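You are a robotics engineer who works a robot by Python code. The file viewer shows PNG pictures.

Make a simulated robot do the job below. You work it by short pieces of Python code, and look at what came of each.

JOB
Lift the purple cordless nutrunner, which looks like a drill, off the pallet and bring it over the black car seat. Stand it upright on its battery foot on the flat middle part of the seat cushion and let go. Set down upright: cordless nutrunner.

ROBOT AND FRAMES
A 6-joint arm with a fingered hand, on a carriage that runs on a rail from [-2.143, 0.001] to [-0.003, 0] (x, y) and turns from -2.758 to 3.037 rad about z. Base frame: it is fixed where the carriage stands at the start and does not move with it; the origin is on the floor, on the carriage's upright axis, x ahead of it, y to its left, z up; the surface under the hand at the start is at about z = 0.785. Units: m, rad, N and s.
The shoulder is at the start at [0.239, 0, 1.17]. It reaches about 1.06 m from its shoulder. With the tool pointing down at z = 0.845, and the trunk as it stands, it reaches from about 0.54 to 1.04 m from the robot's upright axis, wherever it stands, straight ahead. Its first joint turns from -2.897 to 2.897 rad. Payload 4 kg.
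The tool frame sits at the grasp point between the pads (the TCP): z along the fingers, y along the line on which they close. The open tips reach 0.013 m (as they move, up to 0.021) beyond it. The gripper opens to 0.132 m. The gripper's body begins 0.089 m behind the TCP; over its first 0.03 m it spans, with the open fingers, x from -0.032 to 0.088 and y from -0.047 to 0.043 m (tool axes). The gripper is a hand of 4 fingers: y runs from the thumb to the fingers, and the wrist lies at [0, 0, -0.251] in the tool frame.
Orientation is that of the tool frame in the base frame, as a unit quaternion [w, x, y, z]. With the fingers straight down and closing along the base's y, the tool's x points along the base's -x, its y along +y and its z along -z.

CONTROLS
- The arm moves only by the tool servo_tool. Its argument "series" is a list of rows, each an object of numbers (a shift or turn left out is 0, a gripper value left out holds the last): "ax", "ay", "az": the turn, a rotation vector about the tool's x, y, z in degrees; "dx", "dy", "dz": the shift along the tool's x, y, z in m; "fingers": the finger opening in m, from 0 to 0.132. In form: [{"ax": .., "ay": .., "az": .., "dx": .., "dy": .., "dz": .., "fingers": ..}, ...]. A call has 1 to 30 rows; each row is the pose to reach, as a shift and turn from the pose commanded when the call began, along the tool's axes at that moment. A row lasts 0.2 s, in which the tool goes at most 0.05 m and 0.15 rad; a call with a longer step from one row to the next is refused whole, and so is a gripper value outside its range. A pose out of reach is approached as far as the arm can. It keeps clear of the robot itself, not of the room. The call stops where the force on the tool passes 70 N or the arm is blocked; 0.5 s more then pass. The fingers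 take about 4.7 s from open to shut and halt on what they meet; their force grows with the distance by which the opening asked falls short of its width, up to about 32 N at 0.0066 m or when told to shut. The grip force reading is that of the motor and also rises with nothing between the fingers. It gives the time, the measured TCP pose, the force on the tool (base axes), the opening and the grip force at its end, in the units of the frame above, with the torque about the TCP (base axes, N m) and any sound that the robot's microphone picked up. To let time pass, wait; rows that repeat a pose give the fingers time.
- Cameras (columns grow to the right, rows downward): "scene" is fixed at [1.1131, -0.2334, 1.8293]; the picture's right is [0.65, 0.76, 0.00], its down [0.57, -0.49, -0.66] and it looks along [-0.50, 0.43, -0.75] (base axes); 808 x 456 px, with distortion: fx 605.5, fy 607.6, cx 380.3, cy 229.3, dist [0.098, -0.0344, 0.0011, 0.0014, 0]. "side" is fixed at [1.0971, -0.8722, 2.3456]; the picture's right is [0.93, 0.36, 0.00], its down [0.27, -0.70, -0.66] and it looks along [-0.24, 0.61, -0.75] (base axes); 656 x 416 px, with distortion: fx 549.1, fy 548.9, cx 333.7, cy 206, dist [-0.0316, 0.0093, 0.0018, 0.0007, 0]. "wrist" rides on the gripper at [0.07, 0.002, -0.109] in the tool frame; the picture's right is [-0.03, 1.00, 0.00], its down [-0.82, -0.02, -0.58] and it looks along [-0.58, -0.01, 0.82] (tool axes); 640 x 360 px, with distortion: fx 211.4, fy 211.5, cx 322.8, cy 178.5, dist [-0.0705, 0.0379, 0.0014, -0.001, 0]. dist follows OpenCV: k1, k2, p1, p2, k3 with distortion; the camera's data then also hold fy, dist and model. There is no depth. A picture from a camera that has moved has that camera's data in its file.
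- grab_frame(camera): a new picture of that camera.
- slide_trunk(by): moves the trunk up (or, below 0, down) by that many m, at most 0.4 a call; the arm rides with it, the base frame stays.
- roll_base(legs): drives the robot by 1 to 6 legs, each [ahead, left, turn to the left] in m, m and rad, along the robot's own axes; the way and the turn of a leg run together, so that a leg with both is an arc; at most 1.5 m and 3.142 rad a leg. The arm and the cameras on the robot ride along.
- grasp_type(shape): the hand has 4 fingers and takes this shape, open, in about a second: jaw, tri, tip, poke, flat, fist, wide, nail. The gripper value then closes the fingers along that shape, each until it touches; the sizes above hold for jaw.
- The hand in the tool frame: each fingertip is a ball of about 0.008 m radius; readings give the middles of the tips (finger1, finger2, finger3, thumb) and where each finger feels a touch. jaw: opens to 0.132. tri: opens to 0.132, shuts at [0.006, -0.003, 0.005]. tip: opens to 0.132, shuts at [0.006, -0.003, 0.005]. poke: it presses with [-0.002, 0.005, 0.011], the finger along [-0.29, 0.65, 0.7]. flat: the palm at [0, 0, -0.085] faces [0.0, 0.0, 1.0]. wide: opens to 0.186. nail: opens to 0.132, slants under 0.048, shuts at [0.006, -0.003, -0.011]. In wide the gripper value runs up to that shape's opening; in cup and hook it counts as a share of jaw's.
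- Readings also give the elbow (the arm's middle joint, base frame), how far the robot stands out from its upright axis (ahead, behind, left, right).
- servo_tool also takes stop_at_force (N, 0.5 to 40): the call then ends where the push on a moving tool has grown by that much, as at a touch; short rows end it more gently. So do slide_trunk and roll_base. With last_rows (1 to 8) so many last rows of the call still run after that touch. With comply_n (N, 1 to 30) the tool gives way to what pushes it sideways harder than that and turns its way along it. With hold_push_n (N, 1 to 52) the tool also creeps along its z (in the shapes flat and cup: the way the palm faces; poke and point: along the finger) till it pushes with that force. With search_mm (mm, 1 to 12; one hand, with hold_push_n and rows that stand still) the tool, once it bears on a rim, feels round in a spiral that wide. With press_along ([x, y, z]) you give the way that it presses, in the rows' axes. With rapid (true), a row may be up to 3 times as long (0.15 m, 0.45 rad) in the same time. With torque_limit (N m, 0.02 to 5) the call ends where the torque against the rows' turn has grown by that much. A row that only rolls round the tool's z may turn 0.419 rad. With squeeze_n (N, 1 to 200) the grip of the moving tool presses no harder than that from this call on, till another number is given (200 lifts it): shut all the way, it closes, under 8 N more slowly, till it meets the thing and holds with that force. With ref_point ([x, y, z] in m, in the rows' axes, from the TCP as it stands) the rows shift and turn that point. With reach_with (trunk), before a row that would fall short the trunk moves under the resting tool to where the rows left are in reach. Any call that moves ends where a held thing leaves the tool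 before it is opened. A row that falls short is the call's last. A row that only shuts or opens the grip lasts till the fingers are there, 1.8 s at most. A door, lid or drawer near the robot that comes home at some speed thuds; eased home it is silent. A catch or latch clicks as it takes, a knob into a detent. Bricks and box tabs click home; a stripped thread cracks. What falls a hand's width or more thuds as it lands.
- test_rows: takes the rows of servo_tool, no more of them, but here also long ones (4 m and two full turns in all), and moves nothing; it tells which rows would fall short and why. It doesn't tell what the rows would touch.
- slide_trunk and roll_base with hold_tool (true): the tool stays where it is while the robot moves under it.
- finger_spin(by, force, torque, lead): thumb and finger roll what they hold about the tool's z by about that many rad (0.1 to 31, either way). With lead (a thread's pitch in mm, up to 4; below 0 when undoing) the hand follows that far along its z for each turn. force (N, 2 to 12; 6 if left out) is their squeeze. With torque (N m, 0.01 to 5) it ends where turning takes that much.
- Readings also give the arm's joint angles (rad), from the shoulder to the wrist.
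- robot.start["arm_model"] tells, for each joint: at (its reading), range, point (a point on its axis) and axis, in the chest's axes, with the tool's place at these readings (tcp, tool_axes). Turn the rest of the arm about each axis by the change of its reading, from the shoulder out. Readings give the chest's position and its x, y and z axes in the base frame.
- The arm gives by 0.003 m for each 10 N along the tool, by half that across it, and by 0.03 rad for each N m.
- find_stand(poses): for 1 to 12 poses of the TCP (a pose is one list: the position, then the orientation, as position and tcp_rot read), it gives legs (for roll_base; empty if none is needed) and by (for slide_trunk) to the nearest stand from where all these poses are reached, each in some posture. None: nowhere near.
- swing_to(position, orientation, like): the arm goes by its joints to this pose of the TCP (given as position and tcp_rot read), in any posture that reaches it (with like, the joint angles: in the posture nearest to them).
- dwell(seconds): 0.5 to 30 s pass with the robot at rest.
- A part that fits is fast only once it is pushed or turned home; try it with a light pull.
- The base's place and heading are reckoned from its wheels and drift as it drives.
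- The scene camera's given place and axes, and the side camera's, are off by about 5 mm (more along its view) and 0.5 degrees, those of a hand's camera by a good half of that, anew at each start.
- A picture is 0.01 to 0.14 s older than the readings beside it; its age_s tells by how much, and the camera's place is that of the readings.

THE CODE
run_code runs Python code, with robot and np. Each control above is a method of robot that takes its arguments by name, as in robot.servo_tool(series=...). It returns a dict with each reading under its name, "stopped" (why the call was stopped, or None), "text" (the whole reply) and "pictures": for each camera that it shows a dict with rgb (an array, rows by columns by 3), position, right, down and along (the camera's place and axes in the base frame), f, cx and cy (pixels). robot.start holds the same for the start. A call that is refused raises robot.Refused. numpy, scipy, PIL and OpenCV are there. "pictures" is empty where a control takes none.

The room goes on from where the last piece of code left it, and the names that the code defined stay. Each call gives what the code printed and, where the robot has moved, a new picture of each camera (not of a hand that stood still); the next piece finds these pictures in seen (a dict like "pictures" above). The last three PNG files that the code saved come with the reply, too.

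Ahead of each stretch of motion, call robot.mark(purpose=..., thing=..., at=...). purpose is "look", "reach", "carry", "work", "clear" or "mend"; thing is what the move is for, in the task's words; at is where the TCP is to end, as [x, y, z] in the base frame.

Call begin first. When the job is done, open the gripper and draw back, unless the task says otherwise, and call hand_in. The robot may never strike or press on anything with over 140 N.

Request:
begin()

```text
The code runs in /workdir/runs/start0.
t: 0.0
position: [0.5834, 0.1286, 1.4171]
tcp_rot: [0.001, -0.001, 1.0, 0.001]
contact_force: [-0.6, -0.3, -0.2]
ft_torque: [-0.04, -0.02, 0.0]
opening: 0.1321
grasp_force: 0.0
shape: jaw
fingertips: [[0.0177, 0.0737, 0.0051], [-0.0175, 0.0735, 0.0045], [-0.0181, -0.0738, 0.0057], [0.0186, -0.0741, 0.0045]]
joint angles: [-0.361, -0.101, 0.0, 1.585, 0.0, 1.658, -1.21]
elbow: [0.2356, 0.0019, 1.596]
trunk travel left (down, up): [-0.485, 0.143]
robot x, y, heading: [0.0021, -0.0022, -0.001]
stands out: [0.634, 2.373, 0.248, 0.238]
chest position: [0.2399, -0.0007, 1.1696]
chest axes: [[1.0, 0.0, 0.0], [0.0, 1.0, 0.0], [0.0, 0.0, 1.0]]
at 0 s; pictures: scene, wrist, side
```

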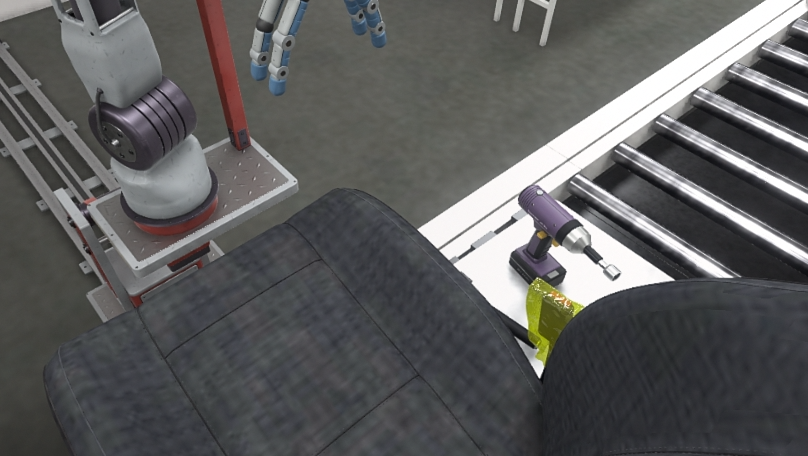

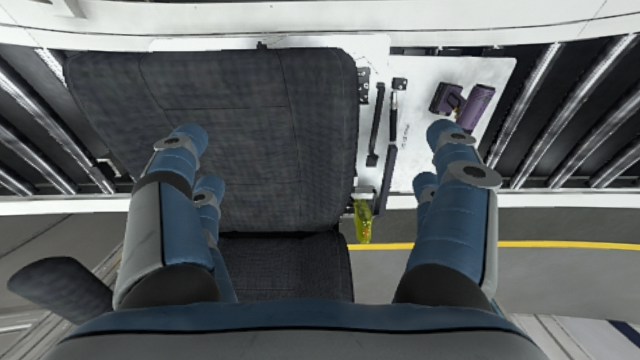

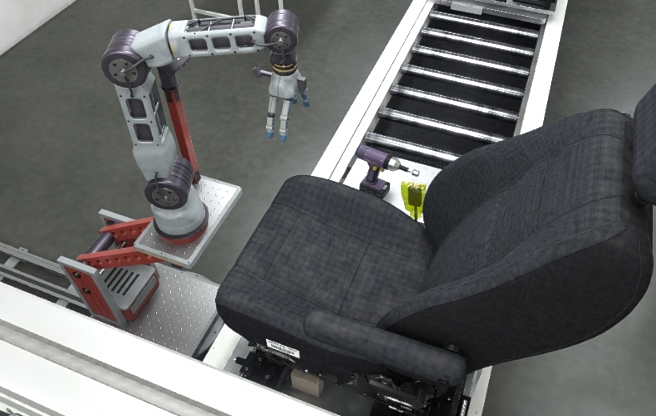

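```python
import cv2, json
from PIL import Image
S=robot.start
print({k:v for k,v in S.items() if k not in('pictures','text')})
for k,p in S['pictures'].items():
    print(k,{a:b for a,b in p.items() if a!='rgb'})
def crop(p,box,s,name):
    im=Image.fromarray(p['rgb']).crop(box)
    im=im.resize((im.width*s,im.height*s),Image.BICUBIC); im.save(name)
P=S['pictures']
crop(P['scene'],(480,160,660,340),6,'a.png')
crop(P['side'],(330,120,450,230),8,'b.png')
crop(P['wrist'],(400,50,540,170),8,'c.png')
```

```text
{'stopped': None, 't': 0.0, 'position': [0.5834, 0.1286, 1.4171], 'tcp_rot': [0.001, -0.001, 1.0, 0.001], 'contact_force': [-0.6, -0.3, -0.2], 'ft_torque': [-0.04, -0.02, 0.0], 'opening': 0.1321, 'grasp_force': 0.0, 'shape': 'jaw', 'fingertips': [[0.0177, 0.0737, 0.0051], [-0.0175, 0.0735, 0.0045], [-0.0181, -0.0738, 0.0057], [0.0186, -0.0741, 0.0045]], 'joint angles': [-0.361, -0.101, 0.0, 1.585, 0.0, 1.658, -1.21], 'elbow': [0.2356, 0.0019, 1.596], 'trunk travel left (down, up)': [-0.485, 0.143], 'robot x, y, heading': [0.0021, -0.0022, -0.001], 'stands out': [0.634, 2.373, 0.248, 0.238], 'chest position': [0.2399, -0.0007, 1.1696], 'chest axes': [[1.0, 0.0, 0.0], [0.0, 1.0, 0.0], [0.0, 0.0, 1.0]], 'arm_model': {'at': [-0.36076, -0.10158, 0.0, 1.58511, -0.00017, 1.65806, -1.21021], 'range': [[-2.86234, 2.86234], [-1.46608, 2.05949], [0.0, 0.0], [0.03491, 2.56563], [-2.86234, 2.86234], [-2.00713, 2.00713], [-3.00197, 3.00197]], 'point': [[0.0, 0.0, -0.1625], [0.0, 0.0, 0.0], [-0.0121, -0.0046, 0.1265], [-0.0029, -0.0011, 0.4259], [0.1059, 0.04, 0.4763], [0.3443, 0.1298, 0.4986], [0.3443, 0.1298, 0.4286]], 'axis': [[0.0, 0.0, -1.0], [-0.3529, 0.9357, 0.0], [0.0, 0.0, 0.0], [-0.3529, 0.9357, 0.0], [0.9321, 0.3516, 0.0872], [-0.3529, 0.9357, -0.0001], [0.0001, -0.0001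, -1.0]], 'slides': [False, False, False, False, False, False, False], 'tcp': [0.3443, 0.1298, 0.2472], 'tool_axes': [[-1.0, 0.0, -0.0001], [0.0, 1.0, -0.0001], [0.0001, -0.0001, -1.0]]}}
scene {'position': array([ 1.1131, -0.2334,  1.8293]), 'right': array([0.6518, 0.7584, 0.    ]), 'down': array([ 0.5687, -0.4888, -0.6616]), 'along': array([-0.5018,  0.4313, -0.7498]), 'f': 605.5, 'cx': 380.3, 'cy': 229.3, 'fy': 607.6, 'dist': array([ 0.098 , -0.0344,  0.0011,  0.0014,  0.    ]), 'model': 'radial', 'age_s': 0.075}
wrist {'position': array([0.5128, 0.1317, 1.5267]), 'right': array([2.640e-02, 9.997e-01, 5.000e-04]), 'down': array([ 0.8168, -0.0218,  0.5765]), 'along': array([ 0.5763, -0.0148, -0.8172]), 'f': 211.4, 'cx': 322.8, 'cy': 178.5, 'fy': 211.5, 'dist': array([-0.0705,  0.0379,  0.0014, -0.001 ,  0.    ]), 'model': 'radial', 'age_s': 0.014}
side {'position': array([ 1.0971, -0.8722,  2.3456]), 'right': array([0.9312, 0.3645, 0.    ]), 'down': array([ 0.2744, -0.7009, -0.6583]), 'along': array([-0.24  ,  0.613 , -0.7527]), 'f': 549.1, 'cx': 333.7, 'cy': 206.0, 'fy': 548.9, 'dist': array([-0.0316,  0.0093,  0.0018,  0.0007,  0.    ]), 'model': 'radial', 'age_s': 0.066}
at 0 s; pictures: a.png, b.png, c.png
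```

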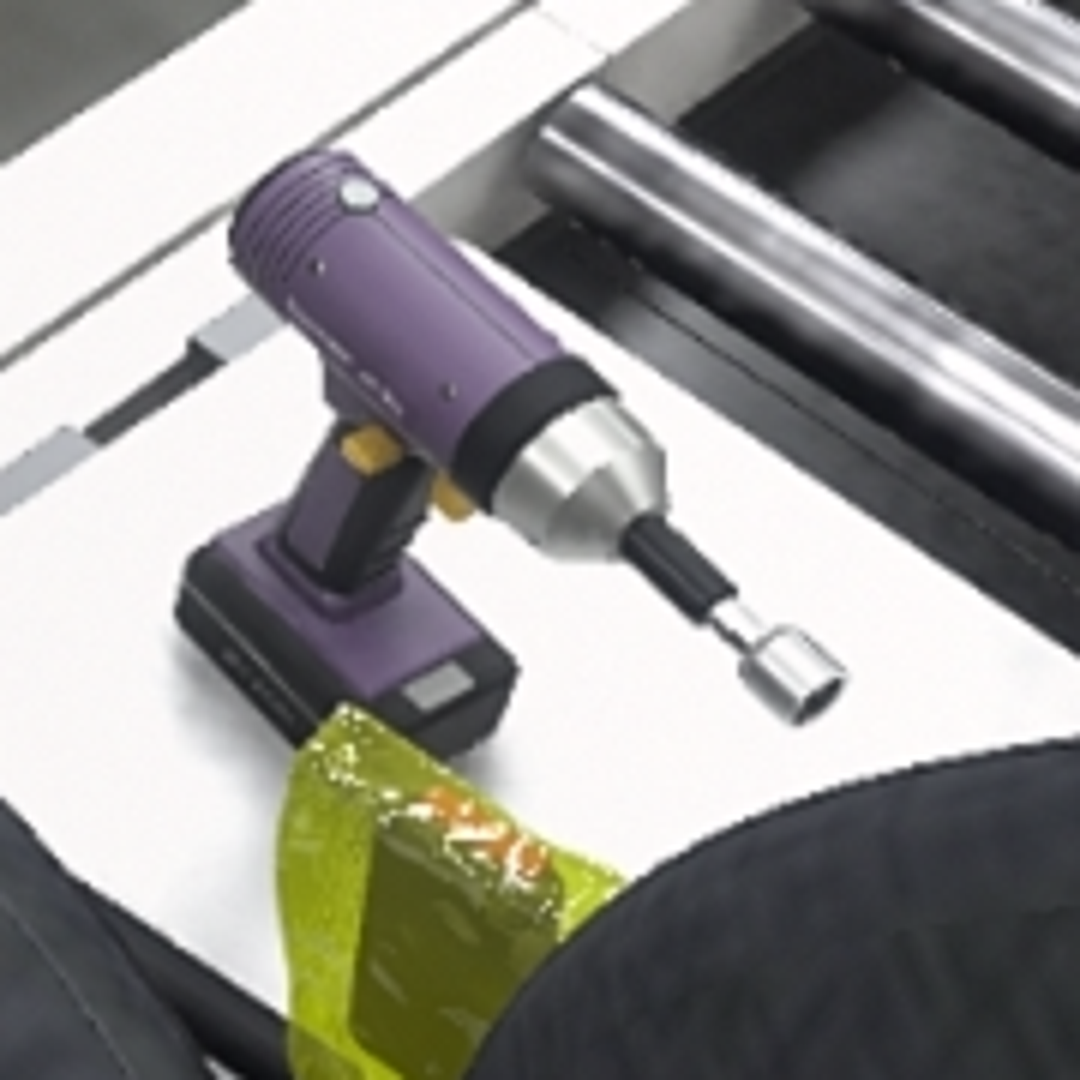

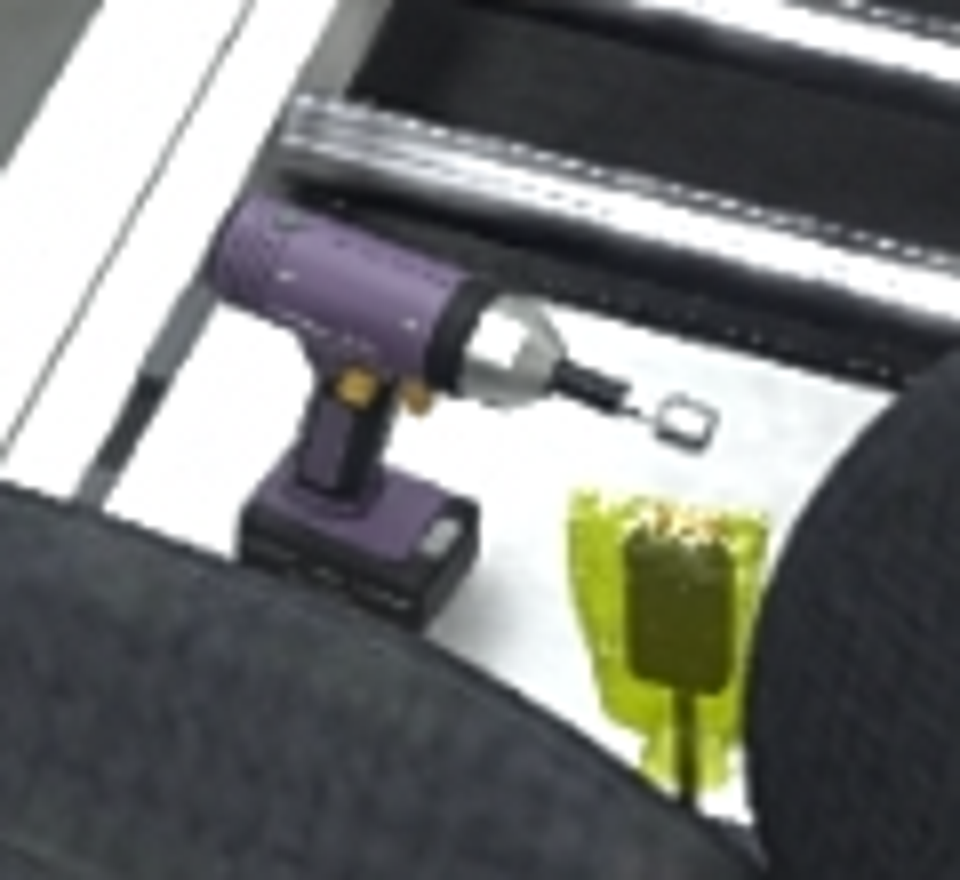

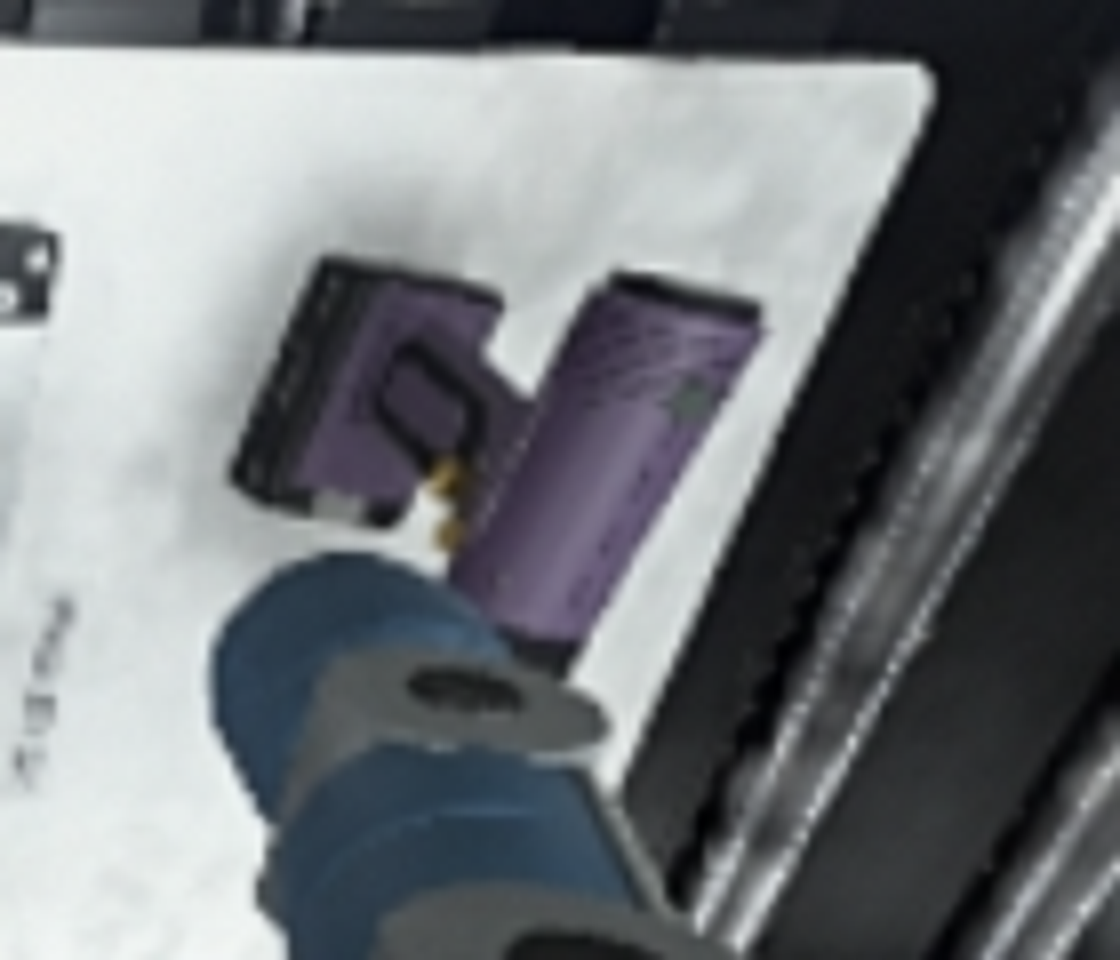

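```python
def KD(p):
    return np.array([[p['f'],0,p['cx']],[0,p.get('fy',p['f']),p['cy']],[0,0,1.]]), np.array(p['dist'],float)
def Rc(p):
    R=np.array([p['right'],p['down'],p['along']],float)
    u,s,vt=np.linalg.svd(R); return u@vt
def ray(p,uv):
    K,D=KD(p)
    x=cv2.undistortPointsIter(np.array([[uv]],float),K,D,None,None,(3,100,1e-9))[0,0]
    d=Rc(p).T@np.array([x[0],x[1],1]); return np.array(p['position'],float),d/np.linalg.norm(d)
def proj(p,X):
    K,D=KD(p); X=np.atleast_2d(np.array(X,float))
    Xc=(X-np.array(p['position']))@Rc(p).T
    return cv2.projectPoints(Xc,np.zeros(3),np.zeros(3),K,D)[0][:,0]
def tri(obs):
    A=np.zeros((3,3));b=np.zeros(3)
    for p,uv in obs:
        o,d=ray(p,uv);M=np.eye(3)-np.outer(d,d);A+=M;b+=M@o
    X=np.linalg.solve(A,b)
    return X,[np.round(proj(p,X)[0]-uv,1).tolist() for p,uv in obs]
def onz(p,uv,z):
    o,d=ray(p,uv); return o+d*(z-o[2])/d[2]
sc=lambda x,y:(P['scene'],np.array([480+x/6-.5,160+y/6-.5]))
si=lambda x,y:(P['side'],np.array([330+x/8-.5,120+y/8-.5]))
wr=lambda x,y:(P['wrist'],np.array([400+x/8-.5,50+y/8-.5]))
np.set_printoptions(precision=4,suppress=True)
F={'led':[sc(358,194),si(290,222),wr(688,402)],
'dirbtn':[sc(365,452),si(352,388),wr(440,480)],
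'trigger':[sc(452,502),si(418,398),wr(448,535)],
'socket':[sc(822,698),si(712,428)],
'socketmid':[sc(790,672),si(686,421)],
'screw1':[sc(318,266),si(286,274)],
'screw2':[sc(449,391),si(411,324),wr(500,578)],
'battdisp':[sc(438,686),si(438,537),wr(338,507)],
'nosebase':[sc(645,535),si(562,376)],
'batt_rear_near_bot':[sc(176,618),si(240,560),wr(322,260)],
'batt_front_near_bot':[si(422,630),wr(230,478)],
'batt_front_far_top':[sc(518,662),si(478,503),wr(395,525)],
}
for k,o in F.items(): print(k,*tri(o))
crop(P['scene'],(30,170,570,456),2,'a.png')
crop(P['side'],(200,160,480,380),4,'b.png')
crop(P['wrist'],(50,30,400,260),3,'c.png')
```

```text
led [0.665  0.5631 0.9659] [[-2.3, 0.8], [0.7, 0.1], [1.6, 0.1]]
dirbtn [0.7105 0.5289 0.9032] [[-2.8, 0.1], [0.8, 0.7], [1.8, 0.4]]
trigger [0.737  0.5479 0.888 ] [[-2.3, -0.3], [0.7, 0.8], [1.5, 0.4]]
socket [0.8732 0.5511 0.9169] [[-0.1, -1.2], [0.3, 0.5]]
socketmid [0.8598 0.5562 0.912 ] [[-0.1, -1.0], [0.2, 0.5]]
screw1 [0.6612 0.565  0.9301] [[0.0, -0.2], [0.0, 0.1]]
screw2 [0.7324 0.5337 0.9482] [[-1.7, 0.3], [0.2, 0.6], [1.6, 0.5]]
battdisp [0.7534 0.5483 0.8014] [[-2.2, -0.0], [0.8, 0.3], [1.0, 0.2]]
nosebase [0.7952 0.5749 0.9024] [[0.0, -0.2], [0.0, 0.1]]
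batt_rear_near_bot [0.6583 0.5314 0.7635] [[-1.3, -0.4], [0.4, 0.5], [0.8, 0.2]]
batt_front_near_bot [0.7526 0.5137 0.7676] [[-0.8, 0.7], [0.9, 0.7]]
batt_front_far_top [0.7635 0.58   0.7978] [[-2.4, 0.2], [0.7, 0.4], [1.2, 0.3]]
at 0 s; pictures: a.png, b.png, c.png
```

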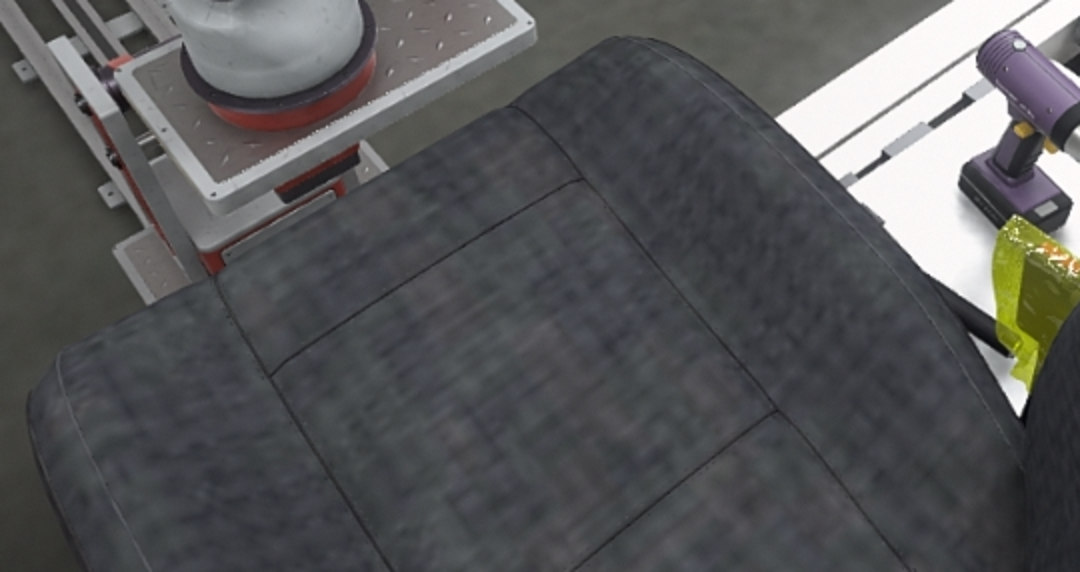

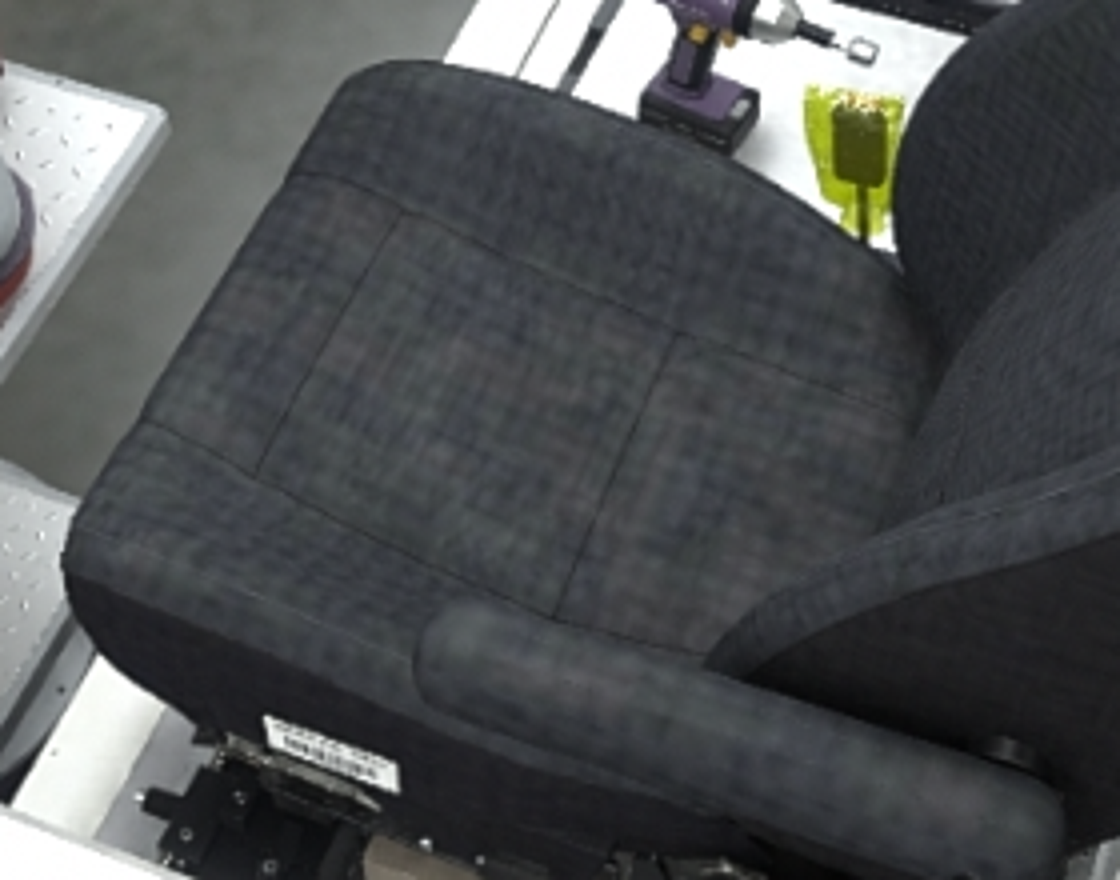

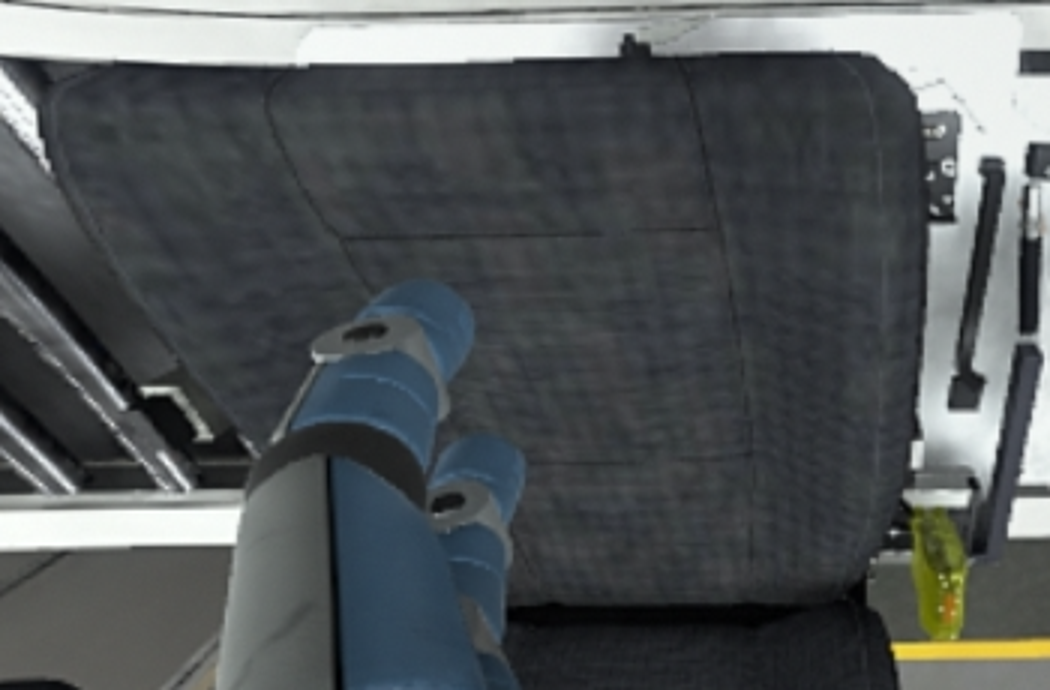

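```python
sc2=lambda x,y:(P['scene'],np.array([30+x/2-.5,170+y/2-.5]))
si2=lambda x,y:(P['side'],np.array([200+x/4-.5,160+y/4-.5]))
wr2=lambda x,y:(P['wrist'],np.array([50+x/3-.5,30+y/3-.5]))
G={'fl':[sc2(583,179),si2(407,211),wr2(720,229)],
'fr':[sc2(270,376),si2(257,474),wr2(342,238)],
'bl':[sc2(777,410),si2(678,333),wr2(751,453)],
'br':[si2(555,618)],
'bag':[sc(345,705),si(575,490),wr2(950,565)],
}
for k,o in G.items():
    if len(o)>1: print(k,*tri(o))
print(tri([sc(345,705),si(575,490)]))
def enh(p,box,s,name,lo=20,hi=120):
    im=np.array(Image.fromarray(p['rgb']).crop(box).resize(((box[2]-box[0])*s,(box[3]-box[1])*s),Image.BICUBIC)).astype(float)
    Image.fromarray(np.clip((im-lo)/(hi-lo)*255,0,255).astype(np.uint8)).save(name)
enh(P['scene'],(30,170,570,456),2,'a.png')
enh(P['side'],(200,160,480,380),4,'b.png')
enh(P['wrist'],(50,30,400,260),3,'c.png')
```

```text
fl [0.6275 0.0664 1.1232] [[-0.5, 0.3], [-0.0, -0.1], [0.4, 0.2]]
fr [ 0.6249 -0.1816  1.1217] [[1.2, -0.4], [-0.8, 0.3], [0.2, 0.7]]
bl [0.8393 0.066  1.0747] [[-2.1, -0.3], [-0.2, 0.6], [1.3, 0.9]]
bag [0.8766 0.2322 1.184 ] [[-5.6, 1.8], [-0.2, 1.4], [3.9, 2.7]]
(array([0.8729, 0.2527, 1.1675]), [[-0.0, -0.5], [0.1, 0.2]])
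at 0 s; pictures: a.png, b.png, c.png
```

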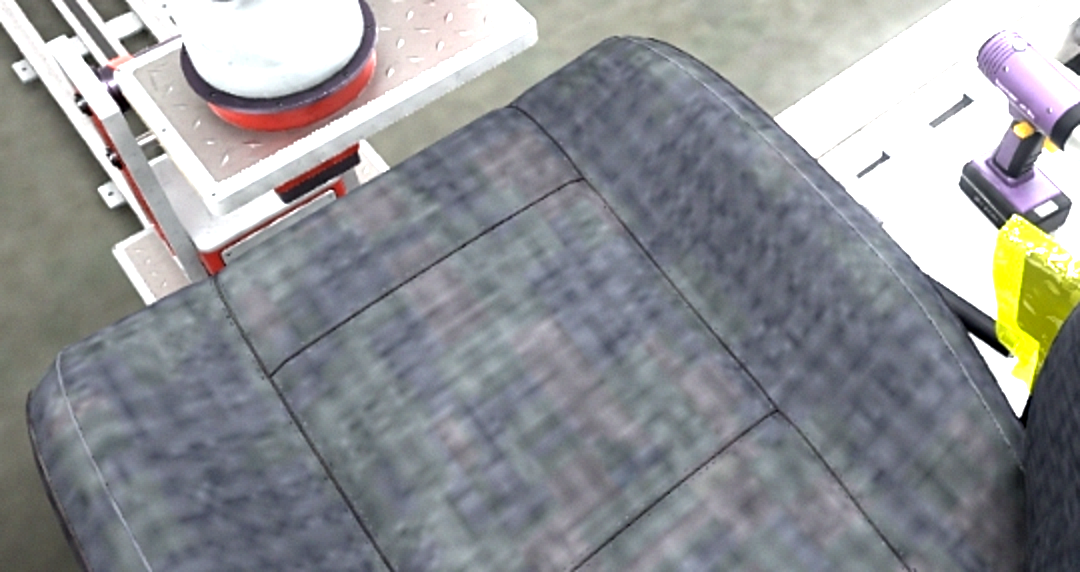

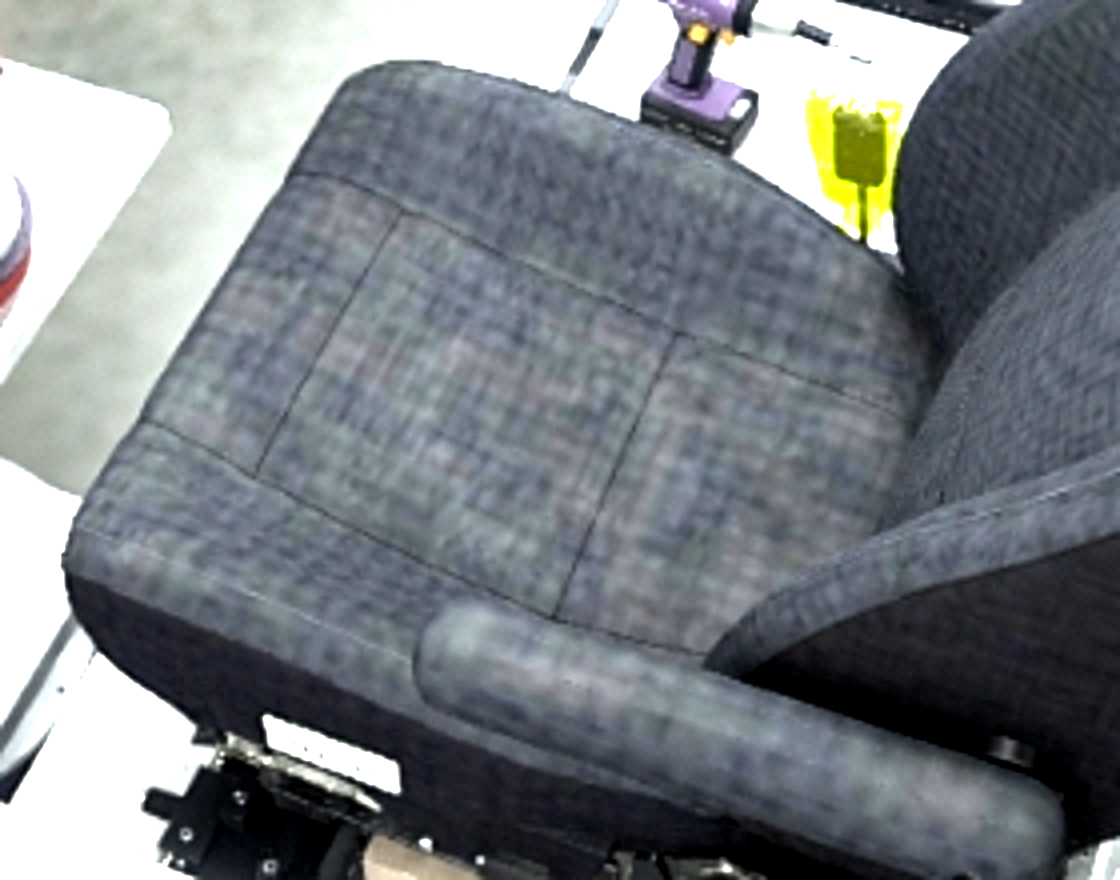

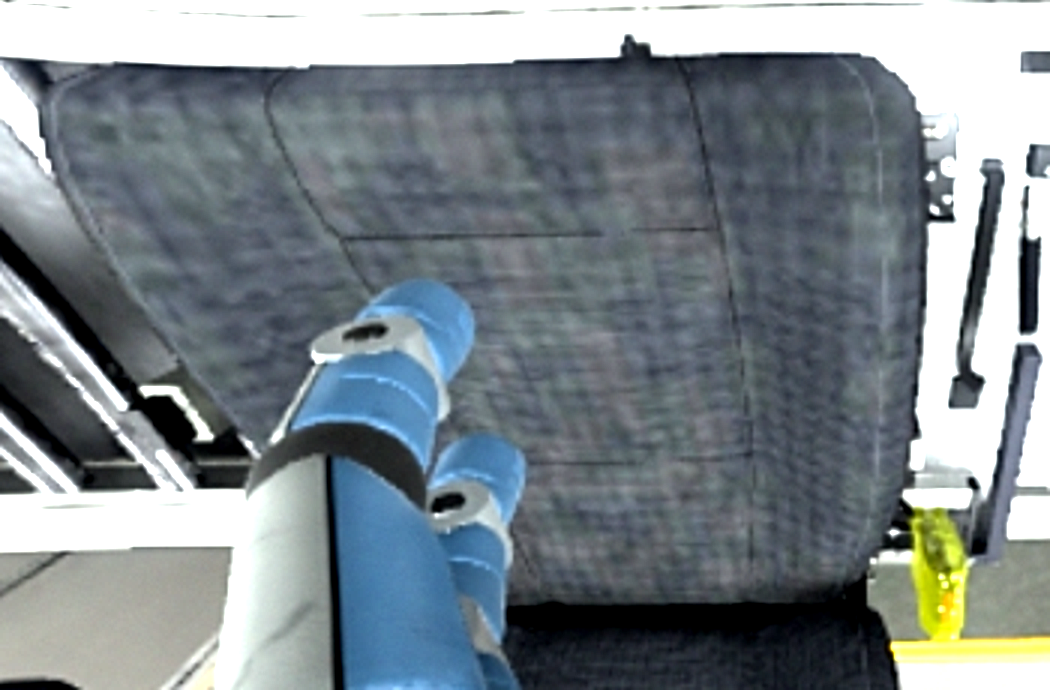

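```python
from scipy import ndimage as ndi
def gray(p): return p['rgb'].astype(float).mean(2)
def trace(p,pts,w=3,step=4):
    g=gray(p); out=[]
    for a,b in zip(pts[:-1],pts[1:]):
        a=np.array(a);b=np.array(b);L=np.linalg.norm(b-a);t=(b-a)/L;n=np.array([-t[1],t[0]])
        for s in np.arange(0,L,step):
            c=a+t*s; offs=np.arange(-w,w+.01,.1)
            v=np.zeros(len(offs))
            for k in np.arange(-3,3.1,.5):
                q=c+t*k+offs[:,None]*n
                v+=ndi.map_coordinates(g,[q[:,1],q[:,0]],order=3,mode='nearest')
            out.append(c+n*offs[np.argmin(v)])
    return np.array(out)
def ony(p,uv,y):
    o,d=ray(p,uv); return o+d*(y-o[1])/d[1]
Ls=trace(P['scene'],[sc2(*q)[1] for q in [(515,107),(545,130),(583,179),(640,245),(710,335),(777,410),(840,485),(905,565)]],step=10)
Ld=trace(P['side'],[si2(*q)[1] for q in [(295,174),(340,178),(407,211),(540,272),(678,333),(790,372),(895,412)]],w=2,step=6)
Rd=trace(P['side'],[si2(*q)[1] for q in [(150,422),(200,442),(257,474),(400,550),(470,582)]],w=2,step=6)
Rs=trace(P['scene'],[sc2(*q)[1] for q in [(217,285),(235,320),(270,376),(330,475),(388,565)]],step=10)
for nm,p,T,y in(('Ls',P['scene'],Ls,.066),('Ld',P['side'],Ld,.066),('Rd',P['side'],Rd,-.1816),('Rs',P['scene'],Rs,-.1816)):
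    print(nm,[tuple(np.round(ony(p,u,y)[[0,2]],3).tolist()) for u in T])
print('br',ony(*si2(555,618),-.1816))
```

```text
Ls [(0.543, 1.133), (0.566, 1.14), (0.583, 1.139), (0.6, 1.138), (0.616, 1.135), (0.629, 1.128), (0.631, 1.128), (0.647, 1.127), (0.662, 1.123), (0.677, 1.119), (0.691, 1.115), (0.697, 1.114), (0.711, 1.11), (0.725, 1.107), (0.739, 1.103), (0.753, 1.1), (0.767, 1.098), (0.777, 1.096), (0.791, 1.093), (0.804, 1.091), (0.818, 1.089), (0.831, 1.085), (0.843, 1.08), (0.843, 1.08), (0.858, 1.081), (0.871, 1.08), (0.883, 1.076), (0.895, 1.073), (0.905, 1.069), (0.917, 1.065), (0.928, 1.061), (0.94, 1.058), (0.951, 1.055), (0.963, 1.052)]
Ld [(0.537, 1.127), (0.558, 1.135), (0.575, 1.137), (0.592, 1.134), (0.609, 1.13), (0.626, 1.123), (0.627, 1.122), (0.646, 1.122), (0.662, 1.116), (0.679, 1.112), (0.696, 1.107), (0.713, 1.102), (0.731, 1.099), (0.732, 1.098), (0.749, 1.095), (0.766, 1.091), (0.784, 1.089), (0.801, 1.087), (0.818, 1.083), (0.835, 1.079), (0.84, 1.078), (0.857, 1.078), (0.875, 1.077), (0.892, 1.075), (0.909, 1.074), (0.925, 1.071), (0.942, 1.069), (0.959, 1.068), (0.975, 1.065), (0.992, 1.063)]
Rd [(0.551, 1.145), (0.567, 1.142), (0.582, 1.137), (0.586, 1.137), (0.601, 1.131), (0.615, 1.124), (0.626, 1.119), (0.641, 1.116), (0.656, 1.111), (0.671, 1.106), (0.687, 1.1), (0.702, 1.096), (0.717, 1.092), (0.729, 1.09), (0.744, 1.085), (0.76, 1.083), (0.776, 1.079)]
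Rs [(0.583, 1.178), (0.575, 1.149), (0.577, 1.129), (0.582, 1.114), (0.593, 1.106), (0.597, 1.09), (0.603, 1.09), (0.613, 1.082), (0.621, 1.068), (0.631, 1.058), (0.639, 1.047), (0.654, 1.044), (0.661, 1.036), (0.675, 1.032), (0.686, 1.024), (0.696, 1.015), (0.711, 1.013), (0.723, 1.008)]
br [ 0.8396 -0.1816  1.0712]
at 0 s; pictures: none, as the robot has not moved
```

```python
def yaw(a,b): return np.degrees(np.arctan2(b[1]-a[1],b[0]-a[0]))
for nm,a,b,z in [('wr batt',wr(322,260),wr(230,478),.765),('wr seam',wr(688,402),wr(572,618),.965),('sc seam',sc(358,194),sc(545,355),.965),('sc batt',sc(182,592),sc(305,715),.785),('sc axis',sc(645,535),sc(822,698),.937),('si axis',si(562,376),si(712,428),.937),('si seam',si(290,222),si(462,283),.965)]:
    A,B=onz(*a,z),onz(*b,z);print(nm,A,B,yaw(A,B))
from scipy.spatial.transform import Rotation as Ro, Slerp
def q2R(q): return Ro.from_quat([q[1],q[2],q[3],q[0]])
def R2q(R): q=R.as_quat(); return [float(q[3]),float(q[0]),float(q[1]),float(q[2])]
Rdown=Ro.from_matrix(np.diag([-1.,1,-1]))
Rg=Ro.from_euler('z',-8,degrees=True)*Rdown
Rp=Ro.from_euler('y',10.5,degrees=True)*Rdown
print(robot.find_stand(poses=[[.712,.555,.93]+R2q(Rg),[.712,.555,1.42]+R2q(Rg),[.795,-.057,1.26]+R2q(Rp),[.8,-.057,1.42]+R2q(Rp)]))
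```

```text
wr batt [0.6574 0.5278 0.765 ] [0.7507 0.5111 0.765 ] -10.13889300995556
wr seam [0.6648 0.5593 0.965 ] [0.7395 0.5484 0.965 ] -8.298868284145767
sc seam [0.666  0.5692 0.965 ] [0.7511 0.5572 0.965 ] -8.02804229999912
sc batt [0.6635 0.5281 0.785 ] [0.7287 0.5186 0.785 ] -8.253965411409453
sc axis [0.8073 0.5444 0.937 ] [0.8802 0.5317 0.937 ] -9.8249592810863
si axis [0.8022 0.5406 0.937 ] [0.8747 0.5334 0.937 ] -5.656527268114584
si seam [0.662  0.5635 0.965 ] [0.7482 0.5536 0.965 ] -6.566110996825087
{'stopped': None, 'text': 'legs: None\nby: None', 'legs': None, 'by': None, 'pictures': {}}
at 0 s; pictures: scene, wrist, side
```

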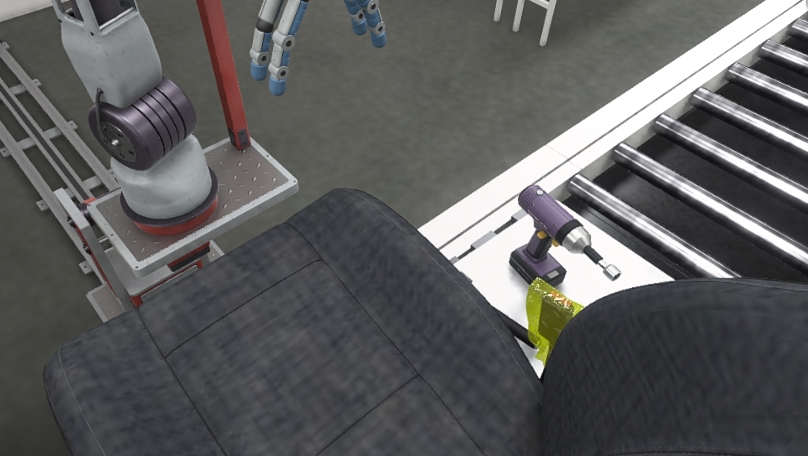

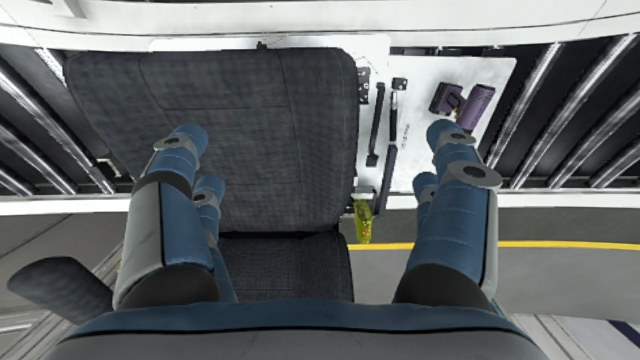

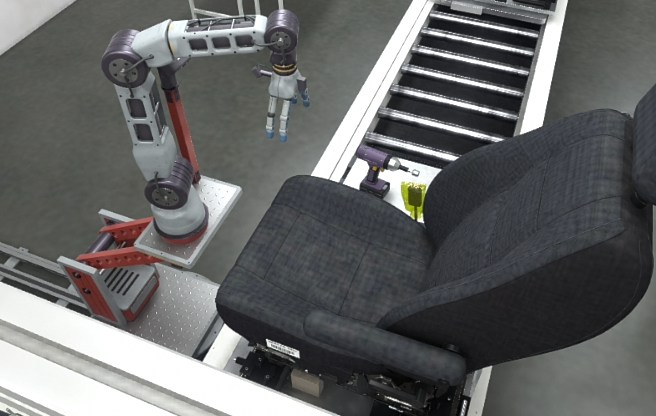

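```python
for ps in [[.712,.555,.93]+R2q(Rg),[.712,.555,1.15]+R2q(Rg),[.712,.555,1.42]+R2q(Rg),[.66,.38,1.41]+R2q(Rg),[.795,-.057,1.26]+R2q(Rp),[.79,-.057,1.36]+R2q(Rp)]:
    r=robot.find_stand(poses=[ps]);print(np.round(ps[:3],3),r['legs'],r['by'])
cmdP=np.array(S['position']);cmdR=q2R(S['tcp_rot'])
def rows_for(poses,P0,R0,fingers=None):
    rows=[]
    for i,(p,R) in enumerate(poses):
        d=R0.inv().apply(np.array(p)-P0);a=np.degrees((R0.inv()*R).as_rotvec())
        r=dict(dx=float(d[0]),dy=float(d[1]),dz=float(d[2]),ax=float(a[0]),ay=float(a[1]),az=float(a[2]))
        if fingers is not None: r['fingers']=float(fingers[i] if hasattr(fingers,'__len__') else fingers)
        rows.append(r)
    return rows
r=robot.test_rows(series=rows_for([([.712,.555,1.06],Rg),([.712,.555,.925],Rg),([.712,.555,1.05],Rg),([.68,.48,1.3],Rg),([.66,.35,1.42],Rg),([.72,.1,1.42],Rdown),([.79,-.057,1.34],Rp),([.795,-.057,1.25],Rp)],cmdP,cmdR))
print(r['text'])
```

```text
[0.712 0.555 0.93 ] [[0.0, 0.0, 0.262]] -0.1
[0.712 0.555 1.15 ] [[0.0, 0.0, 0.524]] 0.0
[0.712 0.555 1.42 ] None None
[0.66 0.38 1.41] [[0.0, 0.0, 0.262]] 0.0
[ 0.795 -0.057  1.26 ] [] 0.0
[ 0.79  -0.057  1.36 ] [] 0.0
every row is in reach
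fingertips at the last pose, as now bent (base frame): [[0.776, 0.017, 1.248], [0.811, 0.017, 1.242], [0.811, -0.131, 1.242], [0.776, -0.131, 1.248]]
at 0 s; pictures: scene, wrist, side
```

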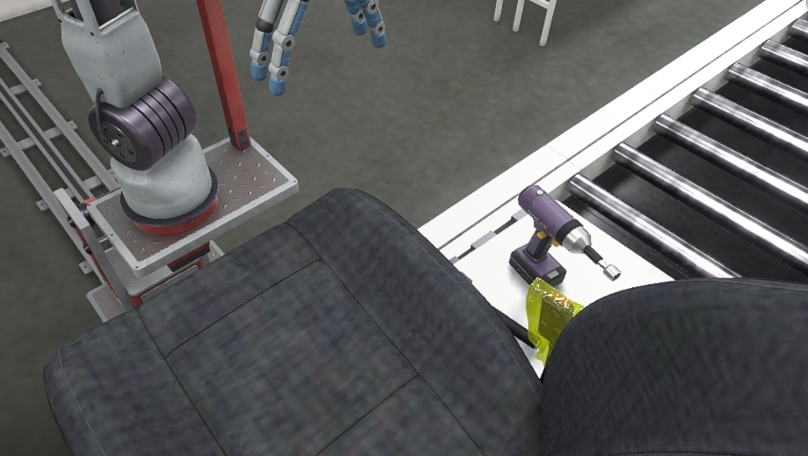

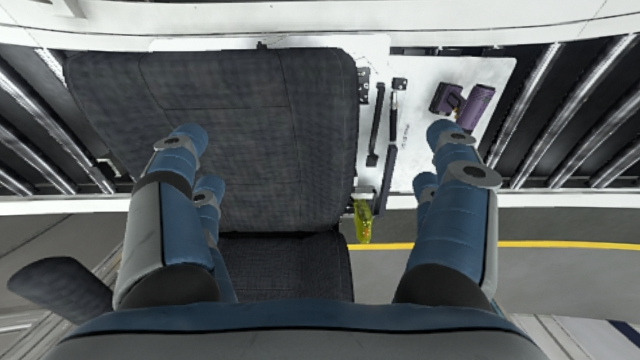

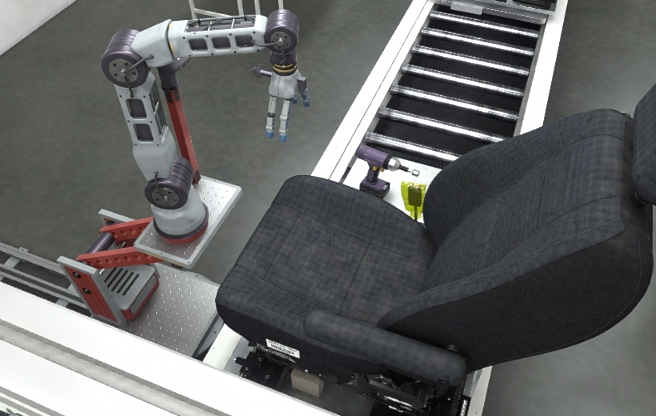

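```python
from math import comb
def bez(C,n=400):
    C=np.array(C,float);m=len(C)-1;t=np.linspace(0,1,n)[:,None]
    return sum(comb(m,i)*t**i*(1-t)**(m-i)*C[i] for i in range(m+1))
def prof(n,ramp=3):
    v=np.array([min(1,(i+1)/(ramp+1),(n-i)/(ramp+1)) for i in range(n)]);return np.cumsum(v)/v.sum()
def path(C,R0,R1,n,ramp=3):
    B=bez(C);s=np.r_[0,np.cumsum(np.linalg.norm(np.diff(B,axis=0),axis=1))];u=np.clip(prof(n,ramp),0,1)
    sl=Slerp([0,1],Ro.concatenate([R0,R1]))
    return [(np.array([np.interp(x*s[-1],s,B[:,k]) for k in range(3)]),sl(x)) for x in u]
log=[]
def go(poses,fingers=None,**kw):
    global cmdP,cmdR
    r=robot.servo_tool(series=rows_for(poses,cmdP,cmdR,fingers),**kw)
    if r['stopped'] is None: cmdP,cmdR=np.array(poses[-1][0],float),poses[-1][1]
    else: cmdP,cmdR=np.array(r['position']),q2R(r['tcp_rot'])
    log.append(r);print(r['text']);return r
pre=np.array([.712,.555,1.03])
ps=path([cmdP,[.67,.45,1.36],[.712,.555,1.22],pre],cmdR,Rg,18)
print(np.linalg.norm(np.diff([cmdP]+[p for p,_ in ps],axis=0),axis=1).max())
robot.mark(purpose='reach',thing='cordless nutrunner',at=[.712,.555,.93])
r1=go(ps,fingers=np.linspace(.132,.10,18))
```

```text
0.04343720818548706
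t: 4.0
position: [0.7127, 0.5555, 1.0297]
tcp_rot: [0.0, 0.072, 0.997, -0.003]
contact_force: [0.3, -0.9, 0.2]
ft_torque: [-0.02, 0.01, -0.01]
opening: 0.1003
grasp_force: 0.1
shape: jaw
fingertips: [[0.0183, 0.0579, 0.0051], [-0.0183, 0.0578, 0.0041], [-0.0182, -0.0584, 0.005], [0.0186, -0.0572, 0.0048]]
joint angles: [-0.866, 0.946, 0.0, 1.012, -0.003, 1.187, -0.56]
elbow: [0.4766, 0.2788, 1.3861]
joints allow a turn about the tool's z of: [3.491, -2.443]
trunk travel left (down, up): [-0.485, 0.143]
robot x, y, heading: [0.0021, -0.0022, -0.001]
stands out: [0.771, 2.373, 0.633, 0.238]
chest position: [0.2399, -0.0007, 1.1696]
chest axes: [[1.0, 0.0, 0.0], [0.0, 1.0, 0.0], [0.0, 0.0, 1.0]]
at 4 s; pictures: scene, wrist, side
```

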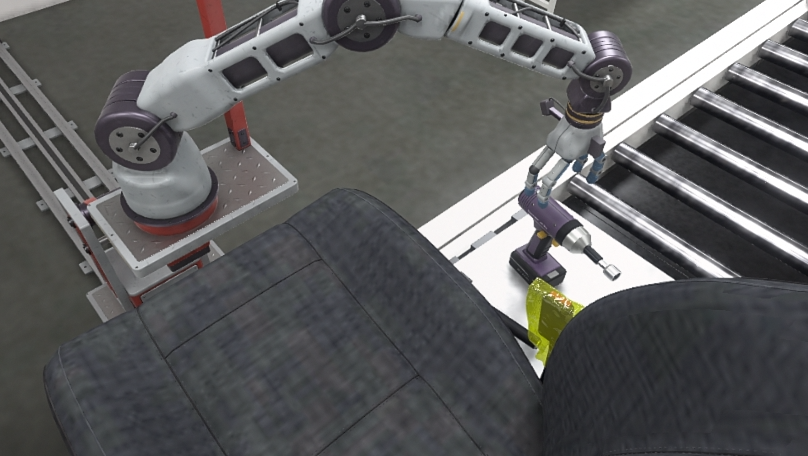

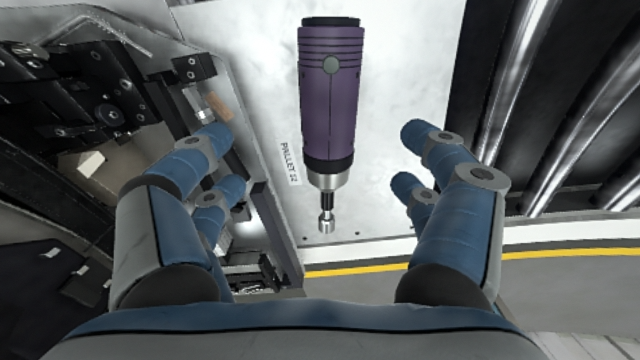

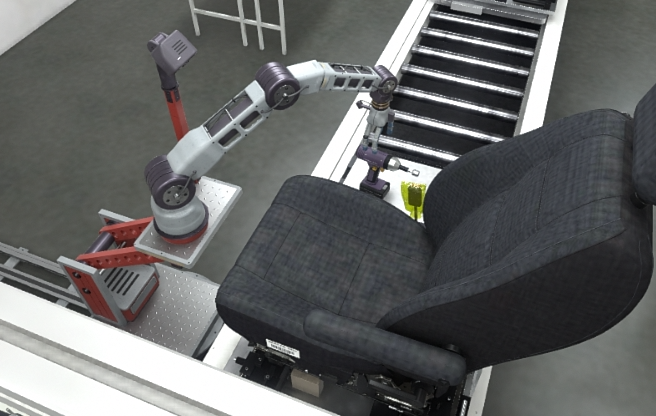

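```python
P1=dict(seen)
print({a:b for a,b in P1['wrist'].items() if a!='rgb'})
crop(P1['wrist'],(260,0,400,250),4,'a.png')
crop(P1['scene'],(490,120,640,300),6,'b.png')
crop(P1['side'],(330,90,450,210),8,'c.png')
```

```text
{'position': array([0.6442, 0.5688, 1.1376]), 'right': array([ 0.1657,  0.9861, -0.0045]), 'down': array([ 0.8059, -0.1329,  0.577 ]), 'along': array([ 0.5683, -0.0993, -0.8168]), 'f': 211.4, 'cx': 322.8, 'cy': 178.5, 'fy': 211.5, 'dist': array([-0.0705,  0.0379,  0.0014, -0.001 ,  0.    ]), 'model': 'radial', 'age_s': 0.023}
at 4 s; pictures: a.png, b.png, c.png
```

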